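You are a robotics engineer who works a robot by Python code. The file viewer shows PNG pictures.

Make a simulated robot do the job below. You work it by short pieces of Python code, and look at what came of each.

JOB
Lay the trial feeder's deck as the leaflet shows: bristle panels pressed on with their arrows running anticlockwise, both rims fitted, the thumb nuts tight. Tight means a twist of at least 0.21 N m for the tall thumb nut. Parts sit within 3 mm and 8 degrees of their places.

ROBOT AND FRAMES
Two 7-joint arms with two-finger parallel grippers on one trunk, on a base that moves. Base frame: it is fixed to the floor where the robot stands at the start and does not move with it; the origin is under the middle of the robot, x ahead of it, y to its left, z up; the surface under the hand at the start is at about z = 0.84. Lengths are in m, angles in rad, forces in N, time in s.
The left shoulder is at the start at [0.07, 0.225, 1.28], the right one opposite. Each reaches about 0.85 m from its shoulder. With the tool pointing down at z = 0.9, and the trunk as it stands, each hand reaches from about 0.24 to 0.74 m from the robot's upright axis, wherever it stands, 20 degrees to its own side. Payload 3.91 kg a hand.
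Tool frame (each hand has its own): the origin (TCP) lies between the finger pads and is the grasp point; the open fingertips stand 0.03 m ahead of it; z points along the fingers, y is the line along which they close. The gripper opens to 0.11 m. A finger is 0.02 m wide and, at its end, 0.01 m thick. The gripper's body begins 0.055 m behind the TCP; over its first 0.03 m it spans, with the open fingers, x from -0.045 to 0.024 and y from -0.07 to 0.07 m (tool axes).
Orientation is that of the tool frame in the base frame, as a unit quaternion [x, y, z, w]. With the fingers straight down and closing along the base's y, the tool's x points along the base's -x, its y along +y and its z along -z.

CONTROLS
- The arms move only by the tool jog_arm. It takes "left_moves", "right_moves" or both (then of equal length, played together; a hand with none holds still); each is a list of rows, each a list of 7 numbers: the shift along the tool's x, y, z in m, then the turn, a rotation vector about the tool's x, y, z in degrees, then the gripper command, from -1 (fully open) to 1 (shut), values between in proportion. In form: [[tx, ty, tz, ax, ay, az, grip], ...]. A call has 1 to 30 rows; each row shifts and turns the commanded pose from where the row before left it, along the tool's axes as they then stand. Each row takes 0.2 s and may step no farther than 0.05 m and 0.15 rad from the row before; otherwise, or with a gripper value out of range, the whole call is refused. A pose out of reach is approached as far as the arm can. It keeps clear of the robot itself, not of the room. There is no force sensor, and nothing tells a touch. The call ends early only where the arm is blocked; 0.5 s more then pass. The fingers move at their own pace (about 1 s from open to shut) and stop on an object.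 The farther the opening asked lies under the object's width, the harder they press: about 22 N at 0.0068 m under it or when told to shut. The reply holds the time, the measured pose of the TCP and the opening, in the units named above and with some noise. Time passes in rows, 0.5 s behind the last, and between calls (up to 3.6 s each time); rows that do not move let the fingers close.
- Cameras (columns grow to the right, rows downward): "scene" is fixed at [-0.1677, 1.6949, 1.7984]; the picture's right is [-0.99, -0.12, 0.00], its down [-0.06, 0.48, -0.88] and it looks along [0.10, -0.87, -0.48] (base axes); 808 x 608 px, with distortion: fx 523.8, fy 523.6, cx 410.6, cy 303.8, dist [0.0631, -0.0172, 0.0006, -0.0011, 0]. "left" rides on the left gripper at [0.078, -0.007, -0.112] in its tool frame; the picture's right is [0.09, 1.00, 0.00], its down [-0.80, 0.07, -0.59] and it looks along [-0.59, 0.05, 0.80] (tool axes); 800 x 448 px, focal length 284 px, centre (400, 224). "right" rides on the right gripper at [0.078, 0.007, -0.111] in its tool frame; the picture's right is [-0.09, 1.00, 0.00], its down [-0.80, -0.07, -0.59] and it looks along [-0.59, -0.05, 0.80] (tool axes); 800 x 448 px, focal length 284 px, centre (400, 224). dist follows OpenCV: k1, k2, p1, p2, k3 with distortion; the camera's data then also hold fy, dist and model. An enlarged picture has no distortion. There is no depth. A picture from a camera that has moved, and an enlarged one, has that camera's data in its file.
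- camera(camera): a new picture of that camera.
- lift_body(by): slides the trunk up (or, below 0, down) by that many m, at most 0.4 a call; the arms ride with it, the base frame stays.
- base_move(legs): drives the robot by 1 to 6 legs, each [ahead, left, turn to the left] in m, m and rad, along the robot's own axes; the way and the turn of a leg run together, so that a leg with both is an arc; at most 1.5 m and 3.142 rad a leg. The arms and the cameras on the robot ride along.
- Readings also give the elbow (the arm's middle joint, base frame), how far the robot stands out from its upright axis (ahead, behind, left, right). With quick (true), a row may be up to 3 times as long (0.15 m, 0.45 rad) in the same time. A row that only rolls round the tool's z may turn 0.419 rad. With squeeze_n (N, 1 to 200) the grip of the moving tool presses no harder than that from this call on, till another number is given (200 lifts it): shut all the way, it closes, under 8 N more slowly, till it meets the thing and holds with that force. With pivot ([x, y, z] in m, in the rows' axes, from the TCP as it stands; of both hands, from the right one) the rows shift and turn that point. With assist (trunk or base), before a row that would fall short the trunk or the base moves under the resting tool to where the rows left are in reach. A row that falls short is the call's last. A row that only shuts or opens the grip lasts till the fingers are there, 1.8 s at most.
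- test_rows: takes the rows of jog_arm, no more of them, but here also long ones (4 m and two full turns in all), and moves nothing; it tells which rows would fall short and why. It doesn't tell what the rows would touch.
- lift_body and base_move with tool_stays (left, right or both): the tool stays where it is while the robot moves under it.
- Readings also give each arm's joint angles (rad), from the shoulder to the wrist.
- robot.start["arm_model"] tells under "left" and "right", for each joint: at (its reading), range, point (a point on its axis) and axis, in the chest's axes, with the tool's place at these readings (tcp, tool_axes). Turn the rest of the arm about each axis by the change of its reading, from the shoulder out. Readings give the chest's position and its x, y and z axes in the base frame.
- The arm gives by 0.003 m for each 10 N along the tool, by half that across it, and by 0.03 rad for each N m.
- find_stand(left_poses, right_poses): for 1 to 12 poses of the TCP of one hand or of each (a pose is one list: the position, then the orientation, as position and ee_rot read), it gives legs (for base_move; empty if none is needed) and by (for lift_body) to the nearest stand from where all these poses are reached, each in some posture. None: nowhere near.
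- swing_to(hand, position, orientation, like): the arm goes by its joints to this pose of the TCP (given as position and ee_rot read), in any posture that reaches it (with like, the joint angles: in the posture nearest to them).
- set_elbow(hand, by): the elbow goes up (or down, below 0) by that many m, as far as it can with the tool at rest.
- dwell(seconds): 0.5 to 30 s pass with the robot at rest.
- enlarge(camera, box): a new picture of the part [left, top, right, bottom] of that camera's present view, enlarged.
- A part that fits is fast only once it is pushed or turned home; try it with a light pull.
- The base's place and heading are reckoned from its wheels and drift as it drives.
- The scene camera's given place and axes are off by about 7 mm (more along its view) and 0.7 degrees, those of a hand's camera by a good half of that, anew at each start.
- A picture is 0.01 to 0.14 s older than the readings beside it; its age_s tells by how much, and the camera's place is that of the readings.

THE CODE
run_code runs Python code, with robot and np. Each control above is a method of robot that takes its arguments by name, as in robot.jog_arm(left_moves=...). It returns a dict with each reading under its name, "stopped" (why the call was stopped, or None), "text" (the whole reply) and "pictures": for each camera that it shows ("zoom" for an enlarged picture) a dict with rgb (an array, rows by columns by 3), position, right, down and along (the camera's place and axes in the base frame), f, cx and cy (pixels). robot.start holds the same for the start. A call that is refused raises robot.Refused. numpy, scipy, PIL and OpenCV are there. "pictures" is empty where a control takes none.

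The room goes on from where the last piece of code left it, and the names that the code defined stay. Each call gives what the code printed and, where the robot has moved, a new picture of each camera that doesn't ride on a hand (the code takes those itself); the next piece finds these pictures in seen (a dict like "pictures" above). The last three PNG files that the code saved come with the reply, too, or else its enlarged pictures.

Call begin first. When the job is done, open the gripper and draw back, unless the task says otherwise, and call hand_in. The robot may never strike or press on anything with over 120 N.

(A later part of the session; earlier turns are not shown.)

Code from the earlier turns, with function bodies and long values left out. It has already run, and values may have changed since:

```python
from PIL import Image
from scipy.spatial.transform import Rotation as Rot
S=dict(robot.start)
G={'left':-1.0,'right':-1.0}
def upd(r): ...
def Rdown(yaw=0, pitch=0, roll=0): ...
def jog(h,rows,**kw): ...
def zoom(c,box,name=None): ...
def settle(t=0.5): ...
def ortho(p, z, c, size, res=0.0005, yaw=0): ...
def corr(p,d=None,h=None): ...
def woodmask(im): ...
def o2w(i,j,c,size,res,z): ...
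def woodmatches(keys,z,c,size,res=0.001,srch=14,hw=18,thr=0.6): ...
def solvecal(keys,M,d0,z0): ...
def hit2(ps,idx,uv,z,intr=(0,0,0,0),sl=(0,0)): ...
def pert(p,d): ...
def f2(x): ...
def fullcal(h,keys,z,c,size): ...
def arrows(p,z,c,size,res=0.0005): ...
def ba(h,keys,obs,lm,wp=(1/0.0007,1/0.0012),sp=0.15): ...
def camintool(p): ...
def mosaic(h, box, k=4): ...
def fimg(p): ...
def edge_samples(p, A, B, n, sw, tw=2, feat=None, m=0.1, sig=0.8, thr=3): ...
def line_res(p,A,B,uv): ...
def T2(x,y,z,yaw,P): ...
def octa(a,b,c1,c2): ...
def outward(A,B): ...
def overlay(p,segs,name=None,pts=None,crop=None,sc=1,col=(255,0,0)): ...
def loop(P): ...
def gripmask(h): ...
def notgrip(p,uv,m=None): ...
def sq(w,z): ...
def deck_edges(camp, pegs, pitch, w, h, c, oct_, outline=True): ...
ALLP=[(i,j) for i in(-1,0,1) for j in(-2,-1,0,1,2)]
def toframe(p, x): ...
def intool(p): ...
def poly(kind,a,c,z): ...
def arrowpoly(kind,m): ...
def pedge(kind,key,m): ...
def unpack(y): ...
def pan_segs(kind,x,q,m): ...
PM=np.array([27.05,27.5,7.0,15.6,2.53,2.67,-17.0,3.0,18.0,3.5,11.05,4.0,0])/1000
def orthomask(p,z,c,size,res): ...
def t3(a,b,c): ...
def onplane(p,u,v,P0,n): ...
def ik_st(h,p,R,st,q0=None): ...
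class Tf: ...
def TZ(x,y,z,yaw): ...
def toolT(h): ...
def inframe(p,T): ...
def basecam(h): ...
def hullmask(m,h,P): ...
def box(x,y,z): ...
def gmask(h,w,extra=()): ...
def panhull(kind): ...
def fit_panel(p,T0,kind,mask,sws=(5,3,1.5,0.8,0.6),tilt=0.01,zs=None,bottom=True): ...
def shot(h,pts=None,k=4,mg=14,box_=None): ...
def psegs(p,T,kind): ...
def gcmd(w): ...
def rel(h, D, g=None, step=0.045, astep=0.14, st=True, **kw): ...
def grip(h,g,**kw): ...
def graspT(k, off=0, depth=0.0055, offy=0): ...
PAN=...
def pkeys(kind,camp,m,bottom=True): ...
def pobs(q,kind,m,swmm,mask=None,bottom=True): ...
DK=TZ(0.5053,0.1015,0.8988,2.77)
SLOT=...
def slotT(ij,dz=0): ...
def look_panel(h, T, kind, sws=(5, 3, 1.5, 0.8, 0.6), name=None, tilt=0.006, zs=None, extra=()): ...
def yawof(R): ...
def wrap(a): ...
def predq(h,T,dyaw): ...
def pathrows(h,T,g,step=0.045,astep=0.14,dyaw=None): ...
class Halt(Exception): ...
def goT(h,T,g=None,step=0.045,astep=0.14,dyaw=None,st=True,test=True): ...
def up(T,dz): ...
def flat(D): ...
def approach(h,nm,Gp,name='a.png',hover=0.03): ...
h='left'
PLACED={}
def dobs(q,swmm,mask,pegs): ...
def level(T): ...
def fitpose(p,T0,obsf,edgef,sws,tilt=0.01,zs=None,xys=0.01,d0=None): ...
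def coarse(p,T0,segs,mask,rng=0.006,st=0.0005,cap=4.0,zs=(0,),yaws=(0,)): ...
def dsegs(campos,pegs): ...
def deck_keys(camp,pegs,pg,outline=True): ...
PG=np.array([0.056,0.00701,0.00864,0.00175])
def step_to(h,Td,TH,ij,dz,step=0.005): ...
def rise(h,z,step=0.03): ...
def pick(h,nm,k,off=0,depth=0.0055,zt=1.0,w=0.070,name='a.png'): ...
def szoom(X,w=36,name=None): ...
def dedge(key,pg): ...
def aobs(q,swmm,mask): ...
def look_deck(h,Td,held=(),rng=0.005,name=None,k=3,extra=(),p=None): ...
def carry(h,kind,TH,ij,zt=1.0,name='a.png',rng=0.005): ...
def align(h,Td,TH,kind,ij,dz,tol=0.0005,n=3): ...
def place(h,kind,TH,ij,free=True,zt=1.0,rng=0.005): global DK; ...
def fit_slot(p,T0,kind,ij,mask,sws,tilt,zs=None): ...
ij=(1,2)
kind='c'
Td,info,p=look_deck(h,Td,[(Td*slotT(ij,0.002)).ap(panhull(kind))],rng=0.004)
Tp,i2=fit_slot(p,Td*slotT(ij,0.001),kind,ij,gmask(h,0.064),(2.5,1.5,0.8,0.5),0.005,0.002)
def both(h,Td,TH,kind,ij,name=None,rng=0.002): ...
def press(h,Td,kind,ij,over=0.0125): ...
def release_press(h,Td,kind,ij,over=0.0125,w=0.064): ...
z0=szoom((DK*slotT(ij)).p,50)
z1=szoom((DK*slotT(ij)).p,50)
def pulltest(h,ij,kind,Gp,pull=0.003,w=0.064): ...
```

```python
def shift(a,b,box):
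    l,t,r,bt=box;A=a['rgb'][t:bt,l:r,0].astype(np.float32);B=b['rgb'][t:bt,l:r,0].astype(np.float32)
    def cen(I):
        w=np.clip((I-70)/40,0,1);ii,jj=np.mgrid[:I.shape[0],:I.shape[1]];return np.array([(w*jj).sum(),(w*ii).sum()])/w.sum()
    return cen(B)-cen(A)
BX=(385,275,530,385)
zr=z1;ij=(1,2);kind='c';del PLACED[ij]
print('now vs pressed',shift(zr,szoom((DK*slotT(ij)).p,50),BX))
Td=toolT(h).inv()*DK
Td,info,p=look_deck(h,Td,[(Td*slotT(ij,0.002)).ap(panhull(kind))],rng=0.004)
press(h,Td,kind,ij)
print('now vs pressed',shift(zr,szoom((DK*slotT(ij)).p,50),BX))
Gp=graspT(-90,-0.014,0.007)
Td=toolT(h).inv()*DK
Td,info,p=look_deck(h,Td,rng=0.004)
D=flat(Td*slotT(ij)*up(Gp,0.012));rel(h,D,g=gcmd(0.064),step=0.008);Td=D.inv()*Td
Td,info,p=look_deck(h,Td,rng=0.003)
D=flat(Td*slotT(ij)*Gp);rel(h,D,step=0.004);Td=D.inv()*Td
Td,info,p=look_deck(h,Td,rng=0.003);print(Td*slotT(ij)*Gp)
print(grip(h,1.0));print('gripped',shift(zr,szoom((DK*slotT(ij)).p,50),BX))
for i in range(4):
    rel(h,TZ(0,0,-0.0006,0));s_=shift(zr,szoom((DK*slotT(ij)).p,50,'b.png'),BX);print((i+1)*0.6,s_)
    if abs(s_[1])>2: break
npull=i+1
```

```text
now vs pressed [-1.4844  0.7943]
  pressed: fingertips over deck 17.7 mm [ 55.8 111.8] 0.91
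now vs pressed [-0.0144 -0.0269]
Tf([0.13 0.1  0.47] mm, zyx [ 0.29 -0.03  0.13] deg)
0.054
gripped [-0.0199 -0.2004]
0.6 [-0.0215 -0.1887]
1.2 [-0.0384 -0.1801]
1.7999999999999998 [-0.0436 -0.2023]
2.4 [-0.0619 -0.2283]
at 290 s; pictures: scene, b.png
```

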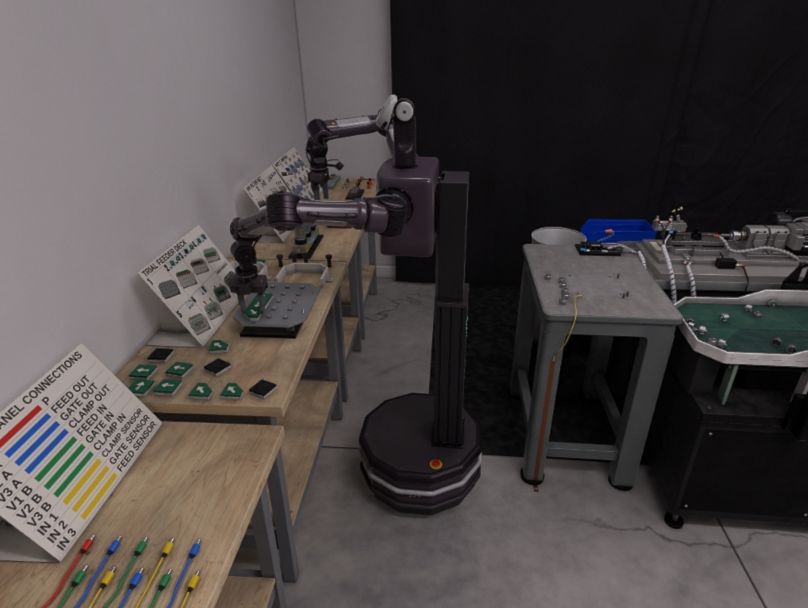

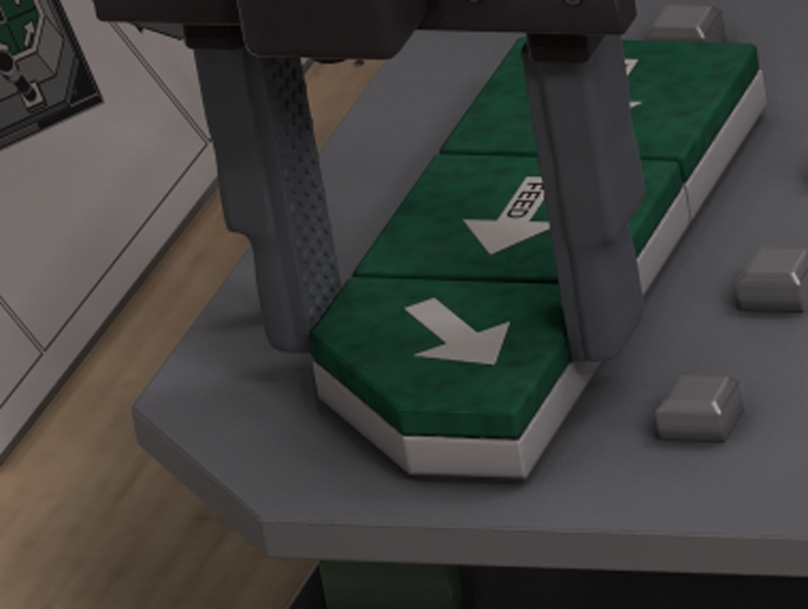

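```python
rel(h,TZ(0,0,0.0006*npull,0));grip(h,gcmd(0.064));rel(h,TZ(0,0,-0.03,0),step=0.01)
del PLACED[ij];Td=toolT(h).inv()*DK
Td,info,p=look_deck(h,Td,[(Td*slotT(ij,0.002)).ap(panhull(kind))],rng=0.004)
press(h,Td,kind,ij);print('now vs pressed',shift(zr,szoom((DK*slotT(ij)).p,50),BX))
kind,TH=pick(h,'C1',180,-0.014,depth=0.006)
place(h,kind,TH,(1,-2))
```

```text
pressed: fingertips over deck 17.8 mm [ 57.1 112. ] 0.93
now vs pressed [0.005  0.0111]
 q [1.71, 1.056, -2.217, 1.049, -1.134, 0.311, -1.473]
 seen Tf([485.7  549.81 858.88] mm, zyx [ 2.58 -0.85  0.45] deg) {'n': 85, 'inl': 0.98, 'med': 0.24, 'sd': array([0.07, 0.02, 0.13, 4.34, 2.73, 1.56])}
 step Tf([-0.07  0.79 11.33] mm, zyx [0.08 0.   0.  ] deg)
 left over Tf([ 0.88 -0.31  0.08] mm, zyx [0.11 1.04 0.85] deg) {'n': 85, 'inl': 0.98, 'med': 0.22, 'sd': array([0.05, 0.02, 0.08, 2.97, 2.12, 1.27])}
 in hand Tf([-12.83   0.1   23.93] mm, zyx [   0.11    0.84 -178.97] deg) {'n': 69, 'inl': 0.87, 'med': 0.22, 'sd': array([0.08, 0.03, 0.13, 3.15, 2.44, 1.87])} 0.0541
 q [1.724, 0.01, -2.033, 1.096, -1.218, 0.335, 1.162]
  slot err [-1.5   1.38 25.8 ] -0.03 | in hand [-12.8   0.   23.9] | fits 113 0.83 None [(2.44, 0.0), (2.23, 1.5), (1.97, 2.3)] 58 1.0 | deck [505.6 101.9 897.6]
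  slot err [ 0.59  0.1  19.72] -0.03 | in hand [-12.8   0.   24. ] | fits 124 0.81 None [(2.55, 0.0), (2.28, 1.7), (2.06, 1.5)] 58 1.0 | deck [505.9 102.4 897.9]
  slot err [-0.53  0.1  21.4 ] -0.02 | in hand [-12.8   0.   24. ] | fits 124 0.81 None [(2.51, 0.0), (2.31, 1.7), (2.03, 2.1)] 58 1.0 | deck [506.6 102.7 898.5]
  slot err [-0.34  0.16 19.85] -0.03 | in hand [-12.9   0.   24.1] | fits 127 0.83 None [(2.53, 0.0), (2.24, 1.5), (2.12, 1.5)] 58 1.0 | deck [505.6 102.8 897.8]
  slot err [ 0.52 -0.84 10.7 ] 0.48 | in hand [-12.9   0.   24.1] | fits 126 0.79 None [(2.57, 0.0), (2.26, 1.4), (2.2, 1.5)] 58 1.0 | deck [505.4 103.4 899.1]
  slot err [-0.26  0.19 10.26] -0.03 | in hand [-12.9   0.   24.1] | fits 129 0.79 None [(2.58, 0.0), (2.26, 1.4), (2.22, 1.5)] 58 1.0 | deck [506.2 101.9 898.3]
  slot err [0.03 0.3  2.35] -0.03 | in hand [-12.9   0.   24.1] | fits 125 0.8 None [(2.59, 0.0), (2.22, 1.4), (2.2, 1.5)] 58 1.0 | deck [505.7 103.  897.6]
  let go: Tf([-0.46  0.39 -0.48] mm, zyx [-0.42 -0.81  0.21] deg) 72 1.0
  pressed: fingertips over deck 17.7 mm [  56.3 -111.9] 0.81
at 342 s; pictures: scene, a.png, c.png, b.png
```

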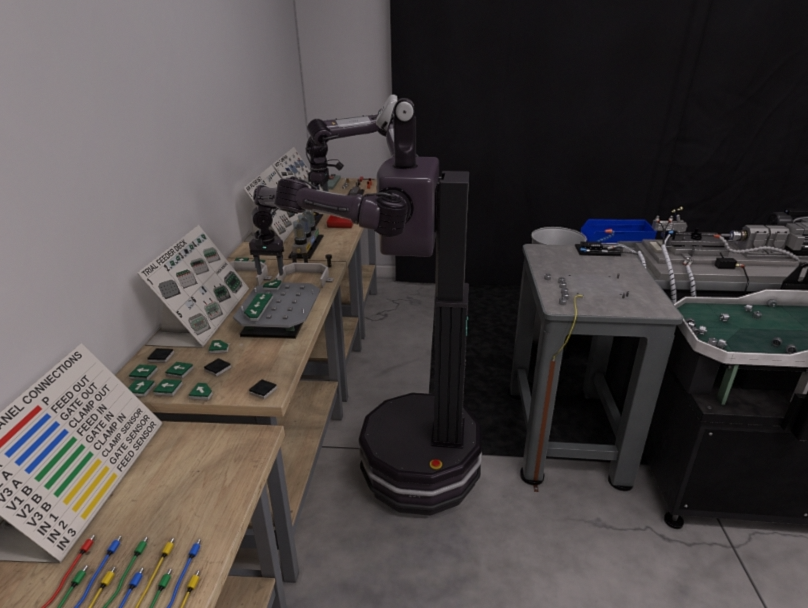

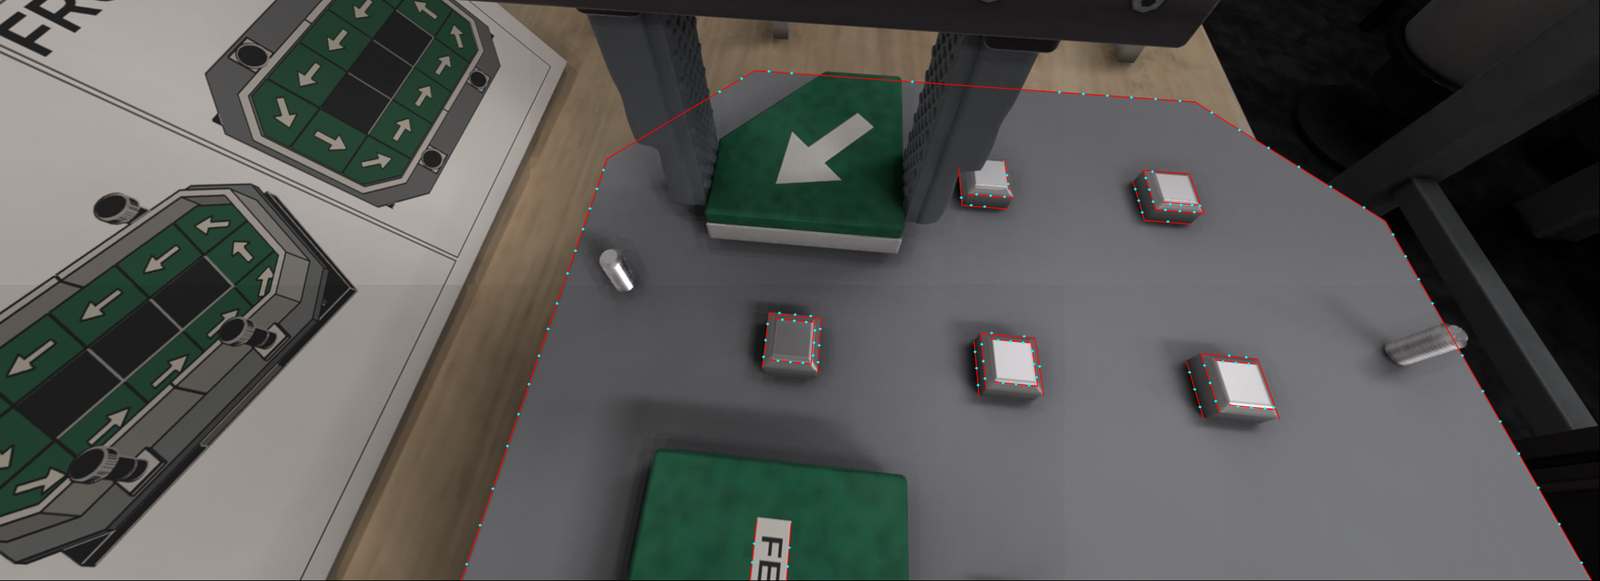

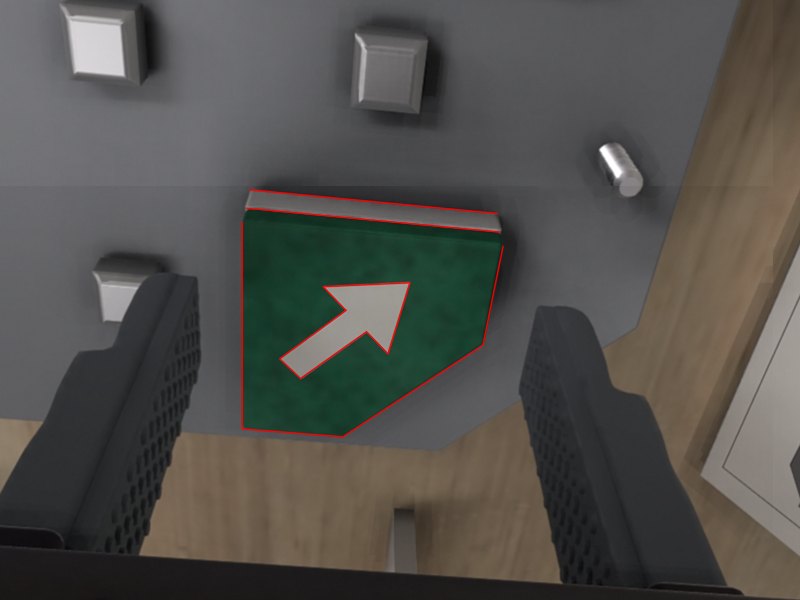

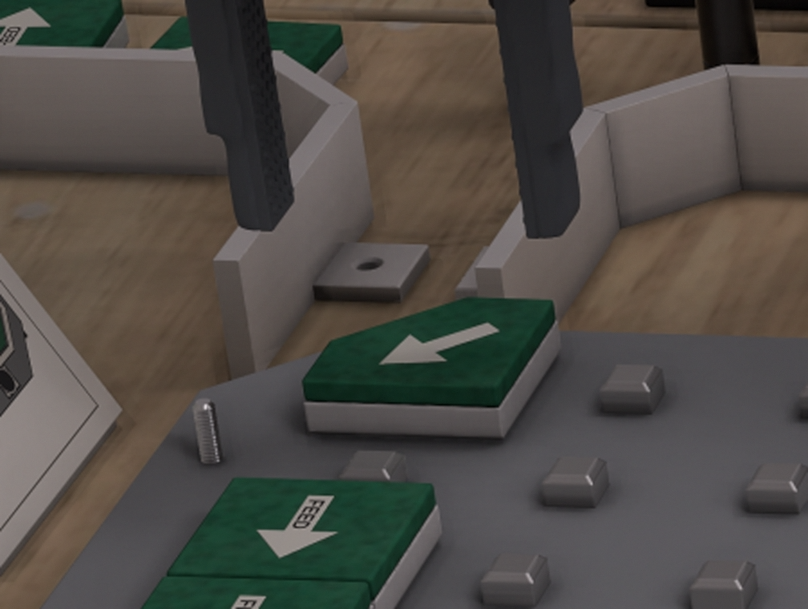

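```python
z=zoom('scene',[120,275,330,405],'a.png')
Image.fromarray(seen['scene']['rgb'][260:430,110:340]).resize((920,680)).save('b.png')
```

```text
at 342 s; pictures: a.png, b.png
```

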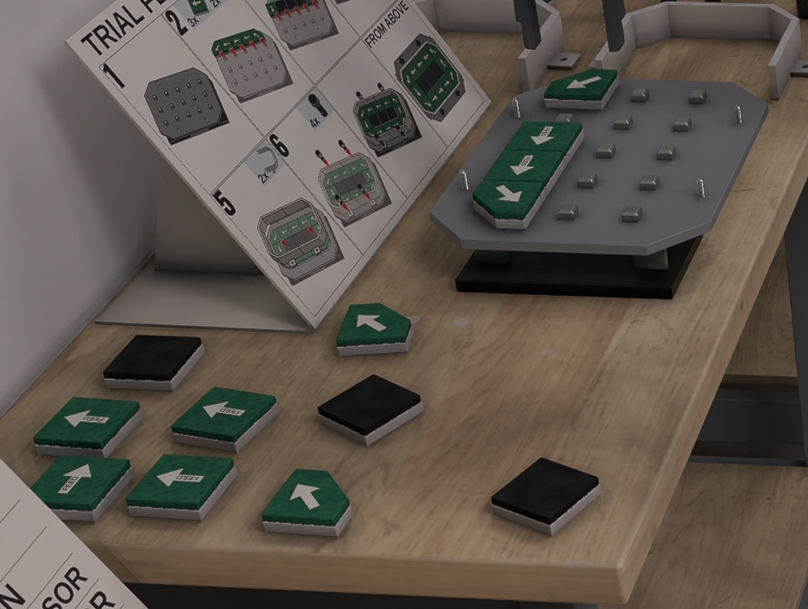

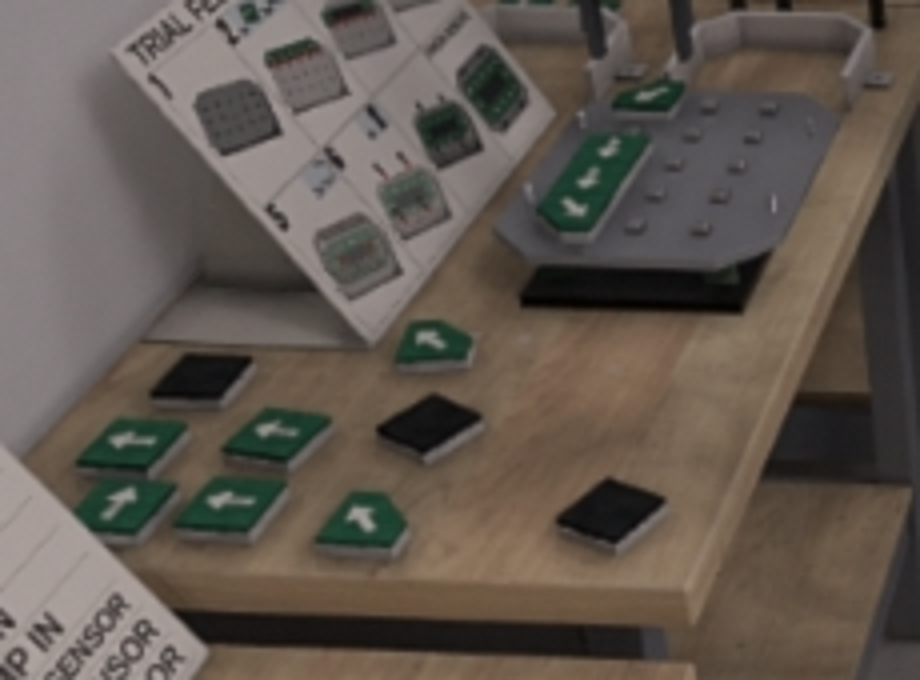

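```python
T=[(n,z) for n in('S3','S4','S5','S6','K1','K2','K3','C2','C4') for z in(0.883,0.98)]
DS=[(ij,z) for ij in((1,-1),(0,-2),(-1,-2),(-1,2),(0,2)) for z in(0.93,0.98)]
print([t[0] for t in T[::2]],[d[0] for d in DS[::2]])
for st in[(0.04,0.27,-30,0),(0.04,0.27,-30,0.04),(0.04,0.3,-25,0.03),(0.04,0.25,-35,0.04),(0.04,0.32,-30,0.03)]:
    o=[ik_st('left',[*PAN[n][1].p[:2],z],Rdown(0),st) for n,z in T]+[ik_st('left',[*(DK*slotT(ij)).p[:2],z],Rdown(0),st) for ij,z in DS]
    print(st,' '.join(('%.2f'%a[2] if a[1]<0.01 else 'X')+('|' if i%2 else '') for i,a in enumerate(o)));print('   elbow bend',np.round([a[0][3] for a in o[::2]],2))
```

```text
['S3', 'S4', 'S5', 'S6', 'K1', 'K2', 'K3', 'C2', 'C4'] [(1, -1), (0, -2), (-1, -2), (-1, 2), (0, 2)]
(0.04, 0.27, -30, 0) 0.28 0.10| 0.27 0.02| 0.32 0.16| 0.28 0.12| 0.18 0.00| 0.27 0.00| 0.30 0.19| 0.43 0.20| 0.29 0.18| 0.33 0.32| 0.32 0.29| 0.33 0.32| 0.32 0.29| 0.31 0.29|
   elbow bend [1.32 1.3  0.54 0.76 2.33 1.8  0.6  1.79 1.58 1.19 1.1  1.27 2.09 1.94]
(0.04, 0.27, -30, 0.04) 0.34 0.17| 0.37 0.13| 0.38 0.22| 0.35 0.19| 0.28 0.06| 0.37 0.11| 0.40 0.23| 0.53 0.27| 0.34 0.23| 0.32 0.33| 0.31 0.32| 0.32 0.34| 0.33 0.31| 0.32 0.30|
   elbow bend [1.24 1.22 0.43 0.64 2.23 1.73 0.47 1.71 1.49 1.11 1.   1.18 2.02 1.87]
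(0.04, 0.3, -25, 0.03) 0.33 0.21| 0.33 0.16| 0.15 0.24| 0.34 0.20| 0.26 0.04| 0.32 0.17| 0.10 0.26| 0.35 0.09| 0.34 0.27| 0.26 0.29| 0.03 0.08| 0.09 0.11| 0.36 0.36| 0.35 0.34|
   elbow bend [1.19 1.21 0.39 0.61 2.26 1.68 0.39 1.7  1.39 0.78 0.63 0.85 1.89 1.74]
(0.04, 0.25, -35, 0.04) 0.36 0.12| 0.42 0.18| 0.40 0.19| 0.37 0.16| 0.30 0.08| 0.44 0.22| 0.35 0.21| 0.59 0.35| 0.34 0.16| 0.34 0.33| 0.34 0.34| 0.35 0.35| 0.29 0.26| 0.29 0.25|
   elbow bend [1.29 1.25 0.5  0.68 2.21 1.78 0.62 1.71 1.58 1.32 1.25 1.4  2.13 1.98]
(0.04, 0.32, -30, 0.03) 0.33 0.18| 0.33 0.12| 0.39 0.21| 0.33 0.18| 0.22 0.00| 0.33 0.13| 0.39 0.23| 0.41 0.19| 0.33 0.25| 0.29 0.28| 0.11 0.16| 0.15 0.17| 0.35 0.32| 0.34 0.33|
   elbow bend [1.27 1.3  0.48 0.77 2.3  1.74 0.46 1.77 1.45 0.83 0.65 0.87 1.91 1.76]
at 342 s; pictures: none, as the robot has not moved
```

```python
rise(h,1.0);goT(h,Tf([0.45,0.2,1.05],Rdown(-30)))
def drive(x,y,th):
    bx,by,bh=S['robot x, y, heading'];d=Rot.from_euler('z',-bh).apply([x-bx,y-by,0]);legs=[]
    if np.hypot(*d[:2])>0.004: legs.append([float(d[0]),float(d[1]),0.0])
    if abs(np.radians(th)-bh)>0.01: legs.append([0.0,0.0,float(np.radians(th)-bh)])
    r=upd(robot.base_move(legs=legs));settle(1.0);print('base',S['robot x, y, heading'],r['stopped'])
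    if r['stopped']: raise Halt('base')
upd(robot.lift_body(by=0.04));drive(0.04,0.26,-35)
print(S['left_position'],S['right_position'],S['chest position'])
def relocate(h,pos=(0.47,0.11,1.04),yaw=0,rng=0.02):
    global DK,PAN
    goT(h,Tf(pos,Rdown(yaw)),g=-1.0);Td=toolT(h).inv()*DK
    p=shot(h,k=2,box_=[4,0,796,285]);m=gmask(h,S[h+'_gripper_width'],[(Td*T).ap(panhull(kd)) for kd,T in PLACED.values()])
    sc,d0=coarse(p,Td,dsegs(Td.inv().ap(p['position']),[ij for ij in ALLP if ij not in PLACED])+[dedge(('q',ij,j),PG) for ij in PLACED if PLACED[ij][0]!='k' for j in range(7)],gmask(h,S[h+'_gripper_width']),rng,st=0.001,cap=6,yaws=np.arange(-0.04,0.041,0.005))
    Td,info,p=look_deck(h,Td.d(d0),rng=0.003,name='a.png');N=toolT(h)*Td;N=TZ(*N.p,N.R.as_euler('ZYX',degrees=True)[0]);print('deck',N,info,sc)
    if info['inl']<0.6: raise Halt('relocate')
    C=N*DK.inv();C=TZ(*C.p[:2],0,C.R.as_euler('ZYX',degrees=True)[0]);DK=N;PAN={k:(v[0],C*v[1]) for k,v in PAN.items()};return C
relocate(h)
```

```text
base [0.0429, 0.2642, -0.611] None
[0.5224, 0.1693, 1.0897] [0.2077, -0.2783, 1.19] [0.0467, 0.2629, 1.3161]
deck Tf([507.81 105.85 897.32] mm, zyx [3.11 0.   0.  ] deg) {'n': 323, 'inl': 0.87, 'med': 0.29, 'sd': array([0.03, 0.02, 0.03, 0.41, 0.5 , 0.32]), 'arrow pts': 53} 4.4456396802135245
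at 361 s; pictures: scene, a.png
```

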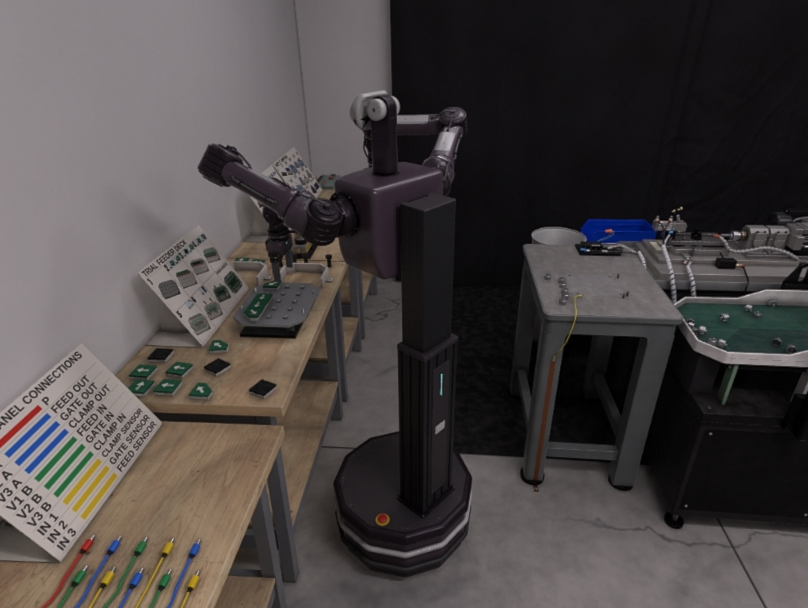

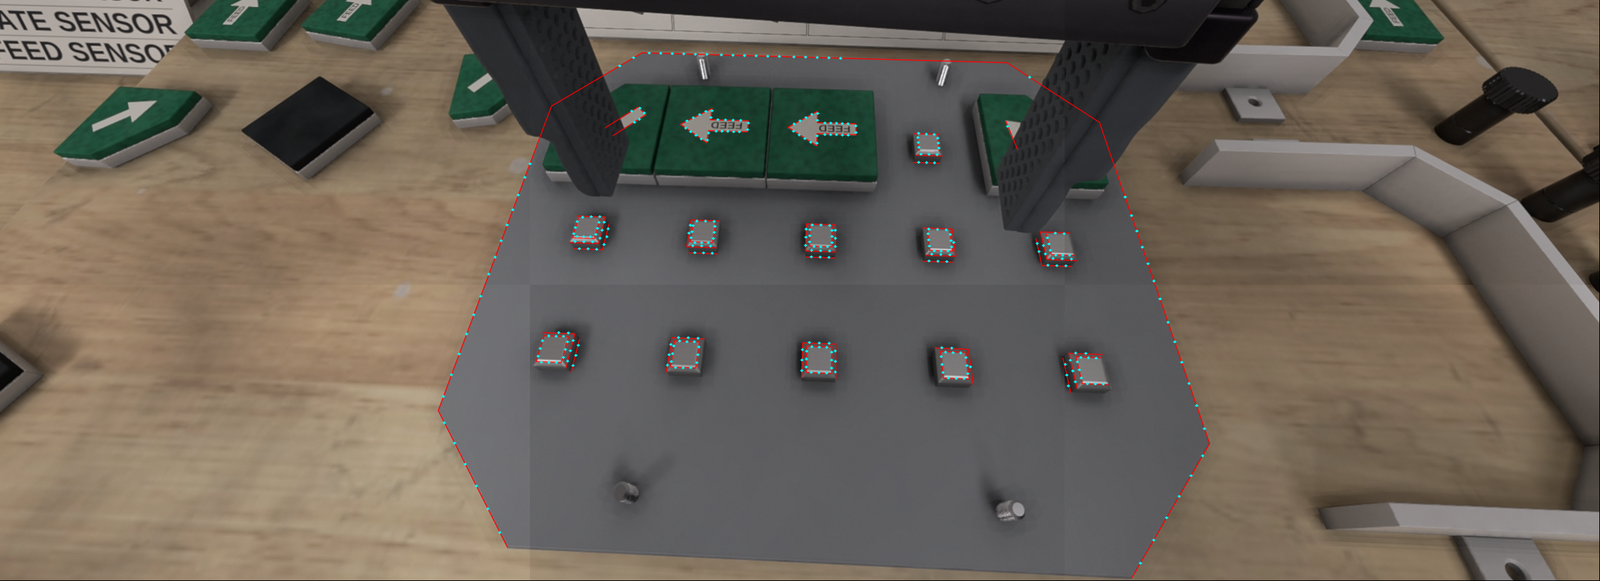

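```python
DK0=TZ(0.5056,0.1020,0.8982,2.79)
def gridbox(x,y,z,n=4): return np.array([[a,b,c] for a in np.linspace(*x,n) for b in np.linspace(*y,n) for c in np.linspace(*z,n)])
HANDP=np.vstack([gridbox((-0.045,0.027),(-0.07,0.07),(-0.055,-0.085)),gridbox((-0.045,0.04),(-0.06,0.06),(-0.085,-0.15)),gridbox((0.06,0.12),(-0.03,0.03),(-0.095,-0.15)),gridbox((-0.012,0.012),(-0.055,0.055),(0.03,-0.055)),
   np.array([[0.055*np.cos(a),0.055*np.sin(a),z] for a in np.linspace(0,6.28,13) for z in(-0.15,-0.2,-0.25)])])
def clear_pts(X):
    X=(DK0*DK.inv()).ap(X);c,s=np.cos(0.0485),np.sin(0.0485);out={}
    def loc(o): d=X-o;return c*d[:,0]+s*d[:,1],-s*d[:,0]+c*d[:,1],d[:,2]
    def comb(*ds):
        D=np.array(ds);return np.where(D.max(0)>0,np.linalg.norm(np.maximum(D,0),axis=0),D.max(0)).min()
    a,b,z=loc([0.6866,0.3317,0.8425]);out['leaflet']=comb(-(a*0.866-z*0.5),b,-b-0.425,z-0.27)
    a,b,z=loc([0.6693,0.6293,0.7846]);out['valve leaflet']=comb(-(a*0.866-z*0.5),-b,z-0.27)
    a,b,z=loc([0.8793,0.3383,0.84]);out['wall']=(-a).min()
    a,b,z=loc([0.535,-0.395,0.84]);out['filter']=comb(-a,a-0.12,b,z-0.19)
    return out
def clearance(T): return clear_pts(T.ap(HANDP))
def pathclear(h,rows):
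    T=toolT(h);best={}
    for r in rows:
        T=T*Tf(r[:3],Rot.from_rotvec(np.radians(r[3:6])))
        for k,v in clearance(T).items(): best[k]=min(best.get(k,9),v)
    return best
MINCL=0.010
def goT(h,T,g=None,step=0.045,astep=0.14,dyaw=None,st=True,test=True):
    if g is not None: G[h]=g
    rows=pathrows(h,T,G[h],step,astep,dyaw)
    cl=pathclear(h,rows)
    if min(cl.values())<MINCL: raise Halt('clearance %s'%cl)
    if test:
        k=int(np.ceil(len(rows)/29));tr=rows if k==1 else pathrows(h,T,G[h],step*k,astep*k,dyaw)
        tx=robot.test_rows(**{h+'_moves':tr})['text']
        if 'every row' not in tx: raise Halt(tx)
    r=jog(h,rows)
    if st: settle()
    E=toolT(h).inv()*T
    if r.get('stopped') or np.linalg.norm(E.p)>0.007 or E.R.magnitude()>0.03: raise Halt('goT %s %s %s'%(E,r.get('stopped'),S[h+'_joint angles']))
    return r
print(S['left_joint angles'])
for n in PAN:
    if n in('S7','S8'): continue
    s_=''
    for k in(0,90,180,-90):
        T=PAN[n][1]*graspT(k);c=min(min(clearance(up(T,dz)).values()) for dz in(0,0.05,0.1));q,e=predq(h,T,0);s_+=' k%d: cl %.0f j7 %.1f |'%(k,c*1000,np.radians(wrap(np.degrees(q[6]))))
    print(n,s_)
for ij in SLOT:
    if ij in PLACED: continue
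    s_=''
    for k in(0,90,180,-90):
        T=DK*slotT(ij)*graspT(k);c=min(min(clearance(up(T,dz)).values()) for dz in(0,0.05));q,e=predq(h,T,0);s_+=' k%d (yaw %d): cl %.0f j7 %.1f |'%(k,yawof(T.R),c*1000,np.radians(wrap(np.degrees(q[6]))))
    print(ij,s_)
```

```text
[2.103, 0.464, -2.253, 1.95, -1.014, 0.286, -2.695]
S3  k0: cl 61 j7 2.1 | k90: cl 53 j7 -2.6 | k180: cl 59 j7 -1.0 | k-90: cl 64 j7 0.6 |
S4  k0: cl 27 j7 2.1 | k90: cl 35 j7 -2.6 | k180: cl 27 j7 -1.0 | k-90: cl 50 j7 0.5 |
S5  k0: cl 27 j7 2.2 | k90: cl 10 j7 -2.5 | k180: cl -39 j7 -0.9 | k-90: cl 11 j7 0.6 |
S6  k0: cl -4 j7 0.5 | k90: cl -0 j7 2.1 | k180: cl 25 j7 -2.7 | k-90: cl -9 j7 -1.1 |
C2  k0: cl 109 j7 2.1 | k90: cl 91 j7 -2.6 | k180: cl 88 j7 -1.1 | k-90: cl 91 j7 0.5 |
C4  k0: cl 38 j7 2.9 | k90: cl 7 j7 -1.8 | k180: cl 12 j7 -0.3 | k-90: cl 7 j7 1.3 |
K1  k0: cl 240 j7 1.8 | k90: cl 236 j7 -2.9 | k180: cl 240 j7 -1.4 | k-90: cl 236 j7 0.2 |
K2  k0: cl 121 j7 2.0 | k90: cl 96 j7 -2.7 | k180: cl 81 j7 -1.2 | k-90: cl 96 j7 0.4 |
K3  k0: cl -5 j7 2.4 | k90: cl -47 j7 -2.4 | k180: cl -31 j7 -0.8 | k-90: cl 12 j7 0.8 |
(1, -1)  k0 (yaw 93): cl 104 j7 -1.4 | k90 (yaw -176): cl 111 j7 0.1 | k180 (yaw -86): cl 104 j7 1.7 | k-90 (yaw 3): cl 142 j7 -3.0 |
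(0, 2)  k0 (yaw -176): cl 159 j7 0.2 | k90 (yaw -86): cl 153 j7 1.7 | k180 (yaw 3): cl 190 j7 -3.0 | k-90 (yaw 93): cl 153 j7 -1.4 |
(0, -2)  k0 (yaw 3): cl 190 j7 -2.9 | k90 (yaw 93): cl 153 j7 -1.3 | k180 (yaw -176): cl 159 j7 0.3 | k-90 (yaw -86): cl 153 j7 1.8 |
(0, 1)  k0 (yaw 3): cl 190 j7 -2.9 | k90 (yaw 93): cl 153 j7 -1.3 | k180 (yaw -176): cl 159 j7 0.2 | k-90 (yaw -86): cl 153 j7 1.8 |
(0, 0)  k0 (yaw 3): cl 190 j7 -2.9 | k90 (yaw 93): cl 153 j7 -1.3 | k180 (yaw -176): cl 159 j7 0.3 | k-90 (yaw -86): cl 153 j7 1.8 |
(0, -1)  k0 (yaw 3): cl 190 j7 -2.9 | k90 (yaw 93): cl 153 j7 -1.3 | k180 (yaw -176): cl 159 j7 0.3 | k-90 (yaw -86): cl 153 j7 1.9 |
(-1, 2)  k0 (yaw -86): cl 201 j7 1.9 | k90 (yaw 3): cl 239 j7 -2.8 | k180 (yaw 93): cl 201 j7 -1.2 | k-90 (yaw -176): cl 208 j7 0.3 |
(-1, 1)  k0 (yaw -86): cl 201 j7 2.0 | k90 (yaw 3): cl 239 j7 -2.7 | k180 (yaw 93): cl 201 j7 -1.2 | k-90 (yaw -176): cl 208 j7 0.4 |
(-1, 0)  k0 (yaw -86): cl 201 j7 2.0 | k90 (yaw 3): cl 239 j7 -2.7 | k180 (yaw 93): cl 201 j7 -1.1 | k-90 (yaw -176): cl 208 j7 0.4 |
(-1, -1)  k0 (yaw -86): cl 201 j7 2.0 | k90 (yaw 3): cl 239 j7 -2.7 | k180 (yaw 93): cl 201 j7 -1.1 | k-90 (yaw -176): cl 208 j7 0.4 |
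(-1, -2)  k0 (yaw 3): cl 239 j7 -2.7 | k90 (yaw 93): cl 201 j7 -1.2 | k180 (yaw -176): cl 208 j7 0.4 | k-90 (yaw -86): cl 201 j7 2.0 |
at 361 s; pictures: none, as the robot has not moved
```

```python
goT(h,Tf([0.55,0.3,1.0],Rdown(150)))
kind,TH=pick(h,'S3',180,depth=0.006,zt=0.98)
place(h,kind,TH,(1,-1),zt=0.985)
```

```text
q [1.689, 1.349, -2.19, 1.386, -1.075, 0.112, -1.012]
 seen Tf([691.09 471.6  858.78] mm, zyx [-6.78 -0.84 -0.07] deg) {'n': 89, 'inl': 1.0, 'med': 0.28, 'sd': array([0.06, 0.02, 0.13, 4.  , 3.26, 1.4 ])}
 step Tf([ 1.53 -0.63 11.69] mm, zyx [-0.24  0.    0.  ] deg)
 left over Tf([-1.03  0.17 -0.29] mm, zyx [ 0.28  0.83 -0.06] deg) {'n': 89, 'inl': 1.0, 'med': 0.23, 'sd': array([0.04, 0.02, 0.08, 2.77, 1.85, 1.21])}
 in hand Tf([-1.1   0.07 23.85] mm, zyx [ -0.09   0.85 179.89] deg) {'n': 71, 'inl': 0.9, 'med': 0.21, 'sd': array([0.06, 0.02, 0.12, 3.45, 2.7 , 1.58])} 0.0542
 q [1.613, 0.403, -1.934, 1.326, -1.237, 0.115, 1.611]
  slot err [ 0.38 -1.86 25.33] 0.23 | in hand [-0.8  0.  23.5] | fits 163 0.88 39 None 49 1.0 | deck [507.6 106.  898.8]
  slot err [ 0.64  0.34 19.54] -0.27 | in hand [-0.9  0.  23.6] | fits 159 0.86 39 None 50 1.0 | deck [507.9 105.7 897.8]
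  slot err [-0.64 -0.29 21.  ] 0.21 | in hand [-0.9  0.  23.6] | fits 158 0.89 39 None 49 1.0 | deck [507.  105.3 898.2]
  slot err [ 0.7   0.21 20.  ] -0.26 | in hand [-0.9  0.  23.6] | fits 160 0.86 39 None 50 1.0 | deck [506.4 106.9 898.6]
  slot err [-0.29 -0.53 10.66] -0.15 | in hand [-1.   0.  23.6] | fits 154 0.88 37 None 32 1.0 | deck [507.4 107.  897.7]
  slot err [0.4  0.13 1.68] 0.26 | in hand [-0.9  0.  23.5] | fits 142 0.88 30 None 31 1.0 | deck [508.6 104.6 897.7]
  let go: Tf([-0.04  0.24  0.4 ] mm, zyx [ 0.23  0.06 -0.18] deg) 50 1.0
  pressed: fingertips over deck 17.8 mm [ 55.8 -55.6] 0.93
at 400 s; pictures: scene, a.png, c.png, b.png
```

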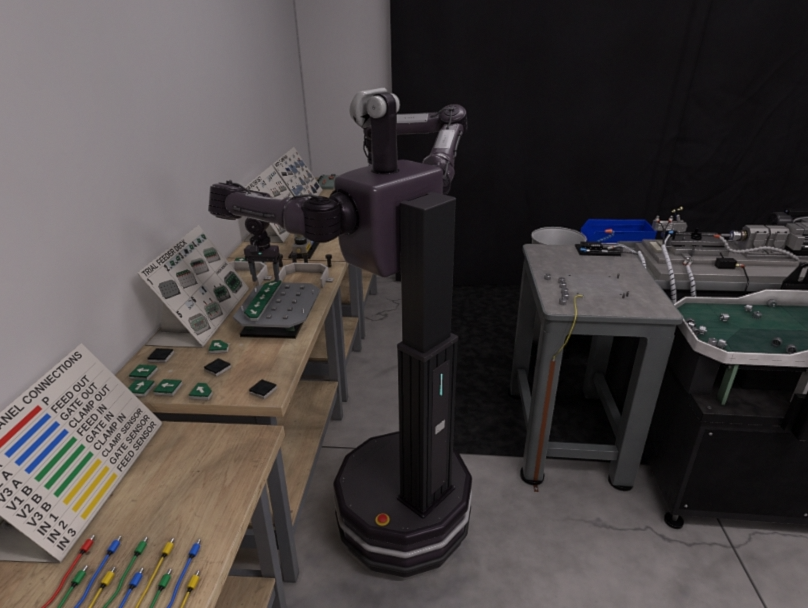

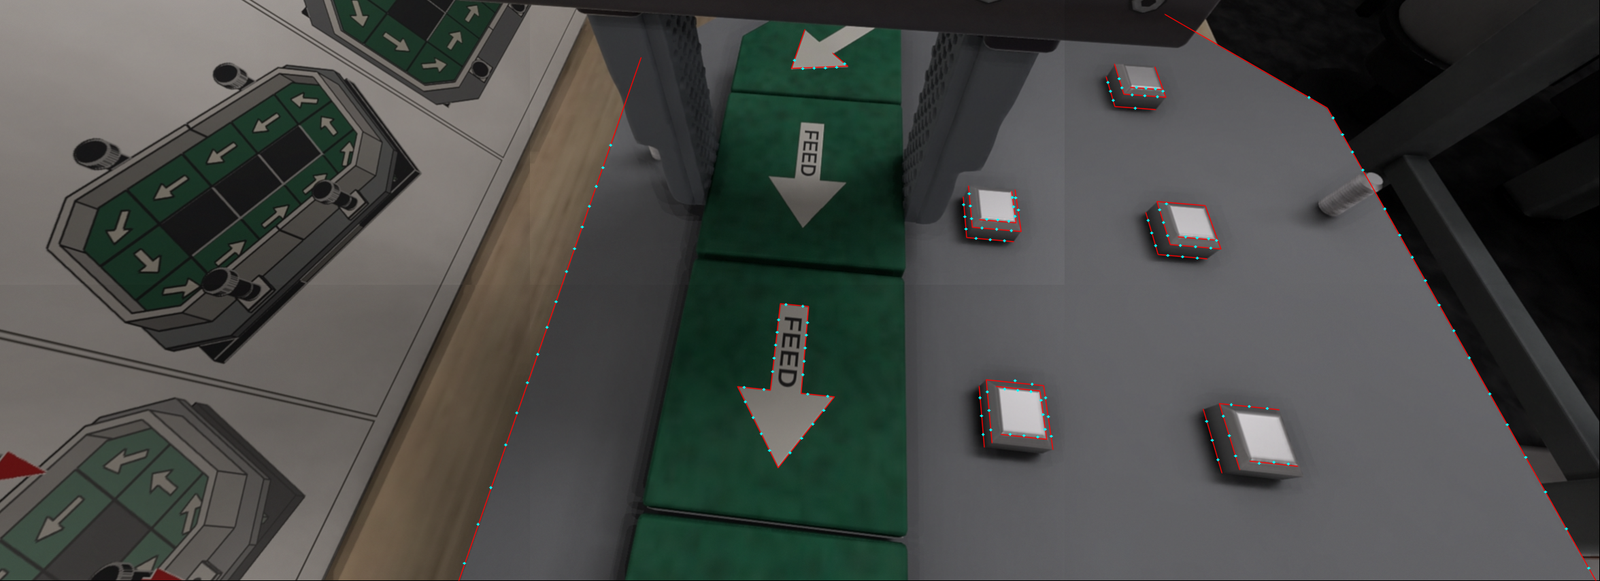

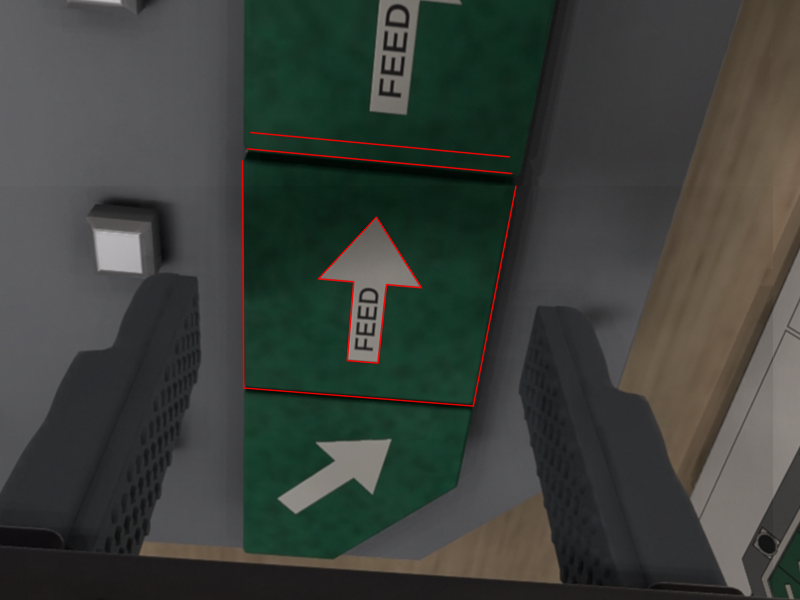

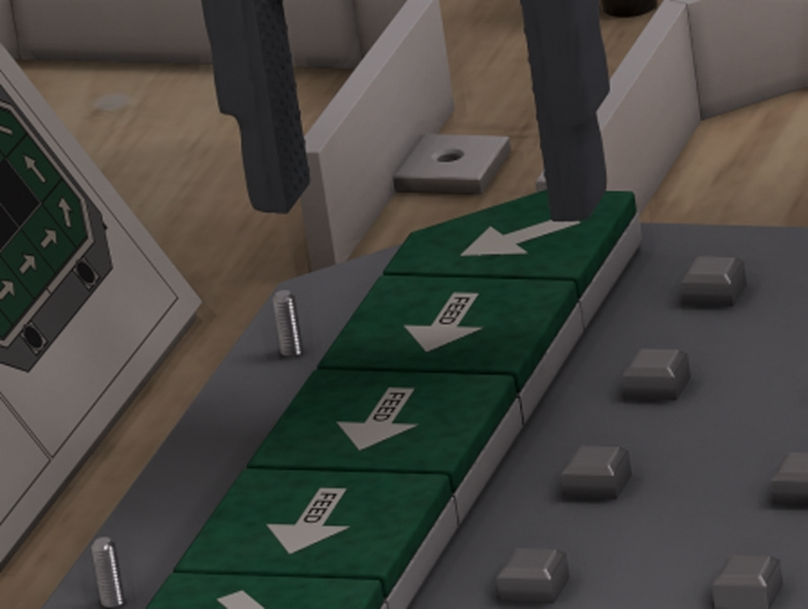

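```python
def step_to(h,Td,TH,ij,dz,step=0.005,gain=1.0):
    Tw=Td*slotT(ij,dz)
    rz=(Tw.R*TH.R.inv()).as_rotvec()[2]
    if abs(rz)<0.006: rz*=0.3
    R=Rot.from_rotvec([0,0,rz]);t=Tw.p-R.apply(TH.p)
    if np.hypot(*t[:2])<0.001: t[:2]*=0.5
    D=Tf(t,R);rel(h,D,step=step);return D.inv()*Td
kind,TH=pick(h,'K2',180,depth=0.006,zt=0.98)
z=szoom((toolT(h)*TH).p,50,'c.png');Image.open('a.png').save('d.png')
place(h,kind,TH,(0,0),zt=0.985)
```

```text
q [1.824, 1.58, -2.3, 1.843, -1.107, -0.129, -1.169]
 seen Tf([583.78 447.49 857.91] mm, zyx [-25.6   -0.93  -0.05] deg) {'n': 65, 'inl': 1.0, 'med': 0.22, 'sd': array([0.05, 0.03, 0.12, 4.05, 2.57, 1.64])}
 step Tf([-0.9   0.83 10.58] mm, zyx [-0.12  0.    0.  ] deg)
 left over Tf([0.58 0.31 0.67] mm, zyx [-0.11  0.66 -0.11] deg) {'n': 65, 'inl': 1.0, 'med': 0.13, 'sd': array([0.04, 0.02, 0.07, 3.01, 1.64, 1.39])}
 in hand Tf([ 0.28  0.06 24.14] mm, zyx [ -0.13   0.63 179.76] deg) {'n': 46, 'inl': 1.0, 'med': 0.06, 'sd': array([0.05, 0.04, 0.11, 3.47, 1.92, 1.78])} 0.0541
 q [1.67, 0.564, -1.986, 1.721, -1.204, 0.023, 0.237]
  slot err [ 0.31  2.35 24.63] -0.21 | in hand [ 0.3  0.  24.1] | fits 257 0.86 117 None 33 1.0 | deck [507.4 105.8 898.5]
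  slot err [ 0.2   0.05 20.29] -0.23 | in hand [ 0.3  0.  24.1] | fits 250 0.88 117 None 33 0.97 | deck [508.3 105.8 898.8]
  slot err [ 0.2  -0.26 10.34] -0.2 | in hand [ 0.4  0.  24. ] | fits 256 0.87 117 None 20 1.0 | deck [507.7 105.8 898.5]
  slot err [-0.18  0.38  2.47] -0.2 | in hand [ 0.5  0.1 23.9] | fits 252 0.88 117 None 20 1.0 | deck [508.  106.6 898.2]
  let go: Tf([0.43 0.35 0.42] mm, zyx [ 0.18 -0.05 -0.03] deg) 39 1.0
  pressed: fingertips over deck 18.1 mm [ 1.1 -0.2] 0.86
at 436 s; pictures: scene, a.png, c.png, b.png
```

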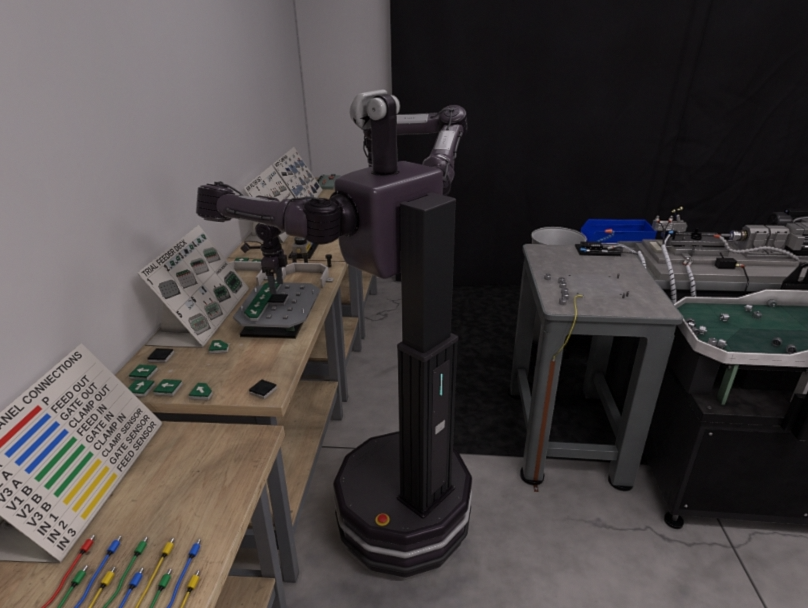

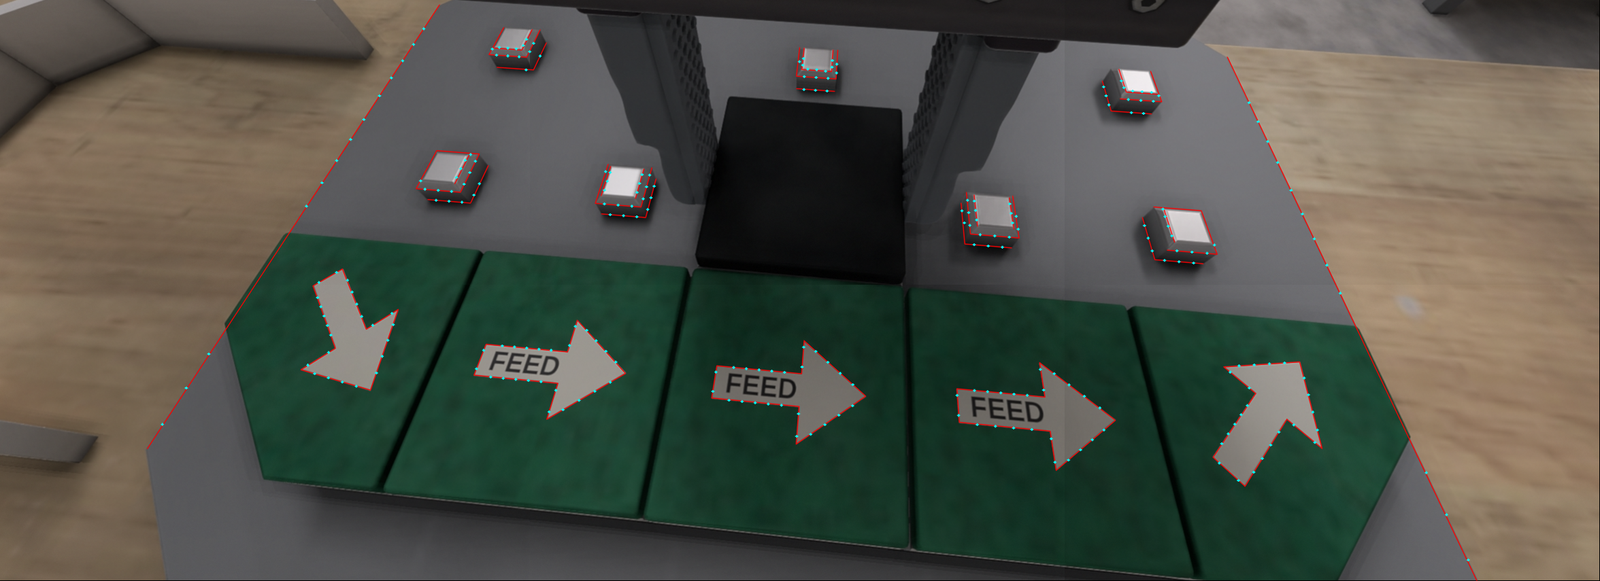

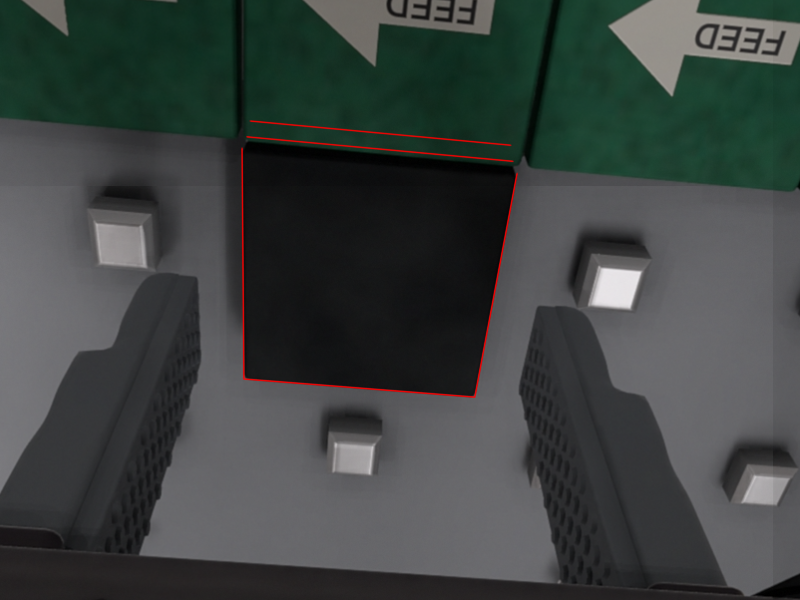

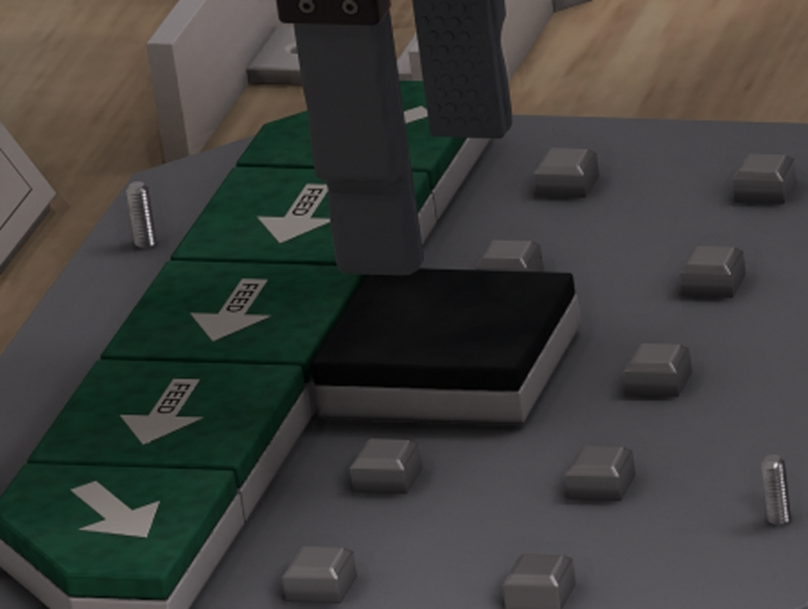

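```python
kind,TH=pick(h,'K1',180,depth=0.005,zt=0.975)
place(h,kind,TH,(0,1),free=False,zt=0.98)
```

```text
q [1.386, 2.211, -2.094, 2.292, -0.96, -0.333, -1.363]
 seen Tf([407.21 535.58 857.55] mm, zyx [-19.84  -0.9   -0.12] deg) {'n': 65, 'inl': 1.0, 'med': 0.23, 'sd': array([0.05, 0.03, 0.12, 4.13, 2.56, 1.79])}
 step Tf([ 0.08  0.15 11.63] mm, zyx [0.16 0.   0.  ] deg)
 left over Tf([-0.25  0.14 -0.35] mm, zyx [ 0.16  0.57 -0.07] deg) {'n': 65, 'inl': 1.0, 'med': 0.13, 'sd': array([0.04, 0.02, 0.07, 2.98, 1.63, 1.39])}
 in hand Tf([-0.03  0.06 25.03] mm, zyx [  0.1    0.58 179.91] deg) {'n': 46, 'inl': 1.0, 'med': 0.05, 'sd': array([0.05, 0.03, 0.11, 3.23, 1.89, 1.58])} 0.0539
 q [1.618, 0.766, -1.916, 1.878, -1.258, -0.066, 0.202]
  slot err [ 0.38 -0.02 26.43] 0.3 | in hand [-0.   0.1 24.9] | fits 241 0.88 117 None 33 1.0 | deck [507.6 107.  898.2]
  slot err [ 0.27 -0.3  20.42] 0.3 | in hand [ 0.   0.1 24.9] | fits 239 0.9 117 None 31 0.97 | deck [507.7 105.9 897.7]
  slot err [-0.16  0.2  11.  ] -0.27 | in hand [ 0.   0.  24.9] | fits 245 0.88 113 None 16 1.0 | deck [508.2 106.6 898.1]
  slot err [ 0.38 -0.17  5.04] -0.27 | in hand [ 0.   0.  24.9] | fits 245 0.88 117 None 16 1.0 | deck [507.8 105.6 897. ]
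  let go: Tf([ 1.27 -0.28  0.96] mm, zyx [-0.06 -0.   -0.02] deg) 26 1.0
  pressed: fingertips over deck 18.0 mm [-0.5 56.5] 0.86
at 468 s; pictures: scene, a.png, c.png, b.png
```

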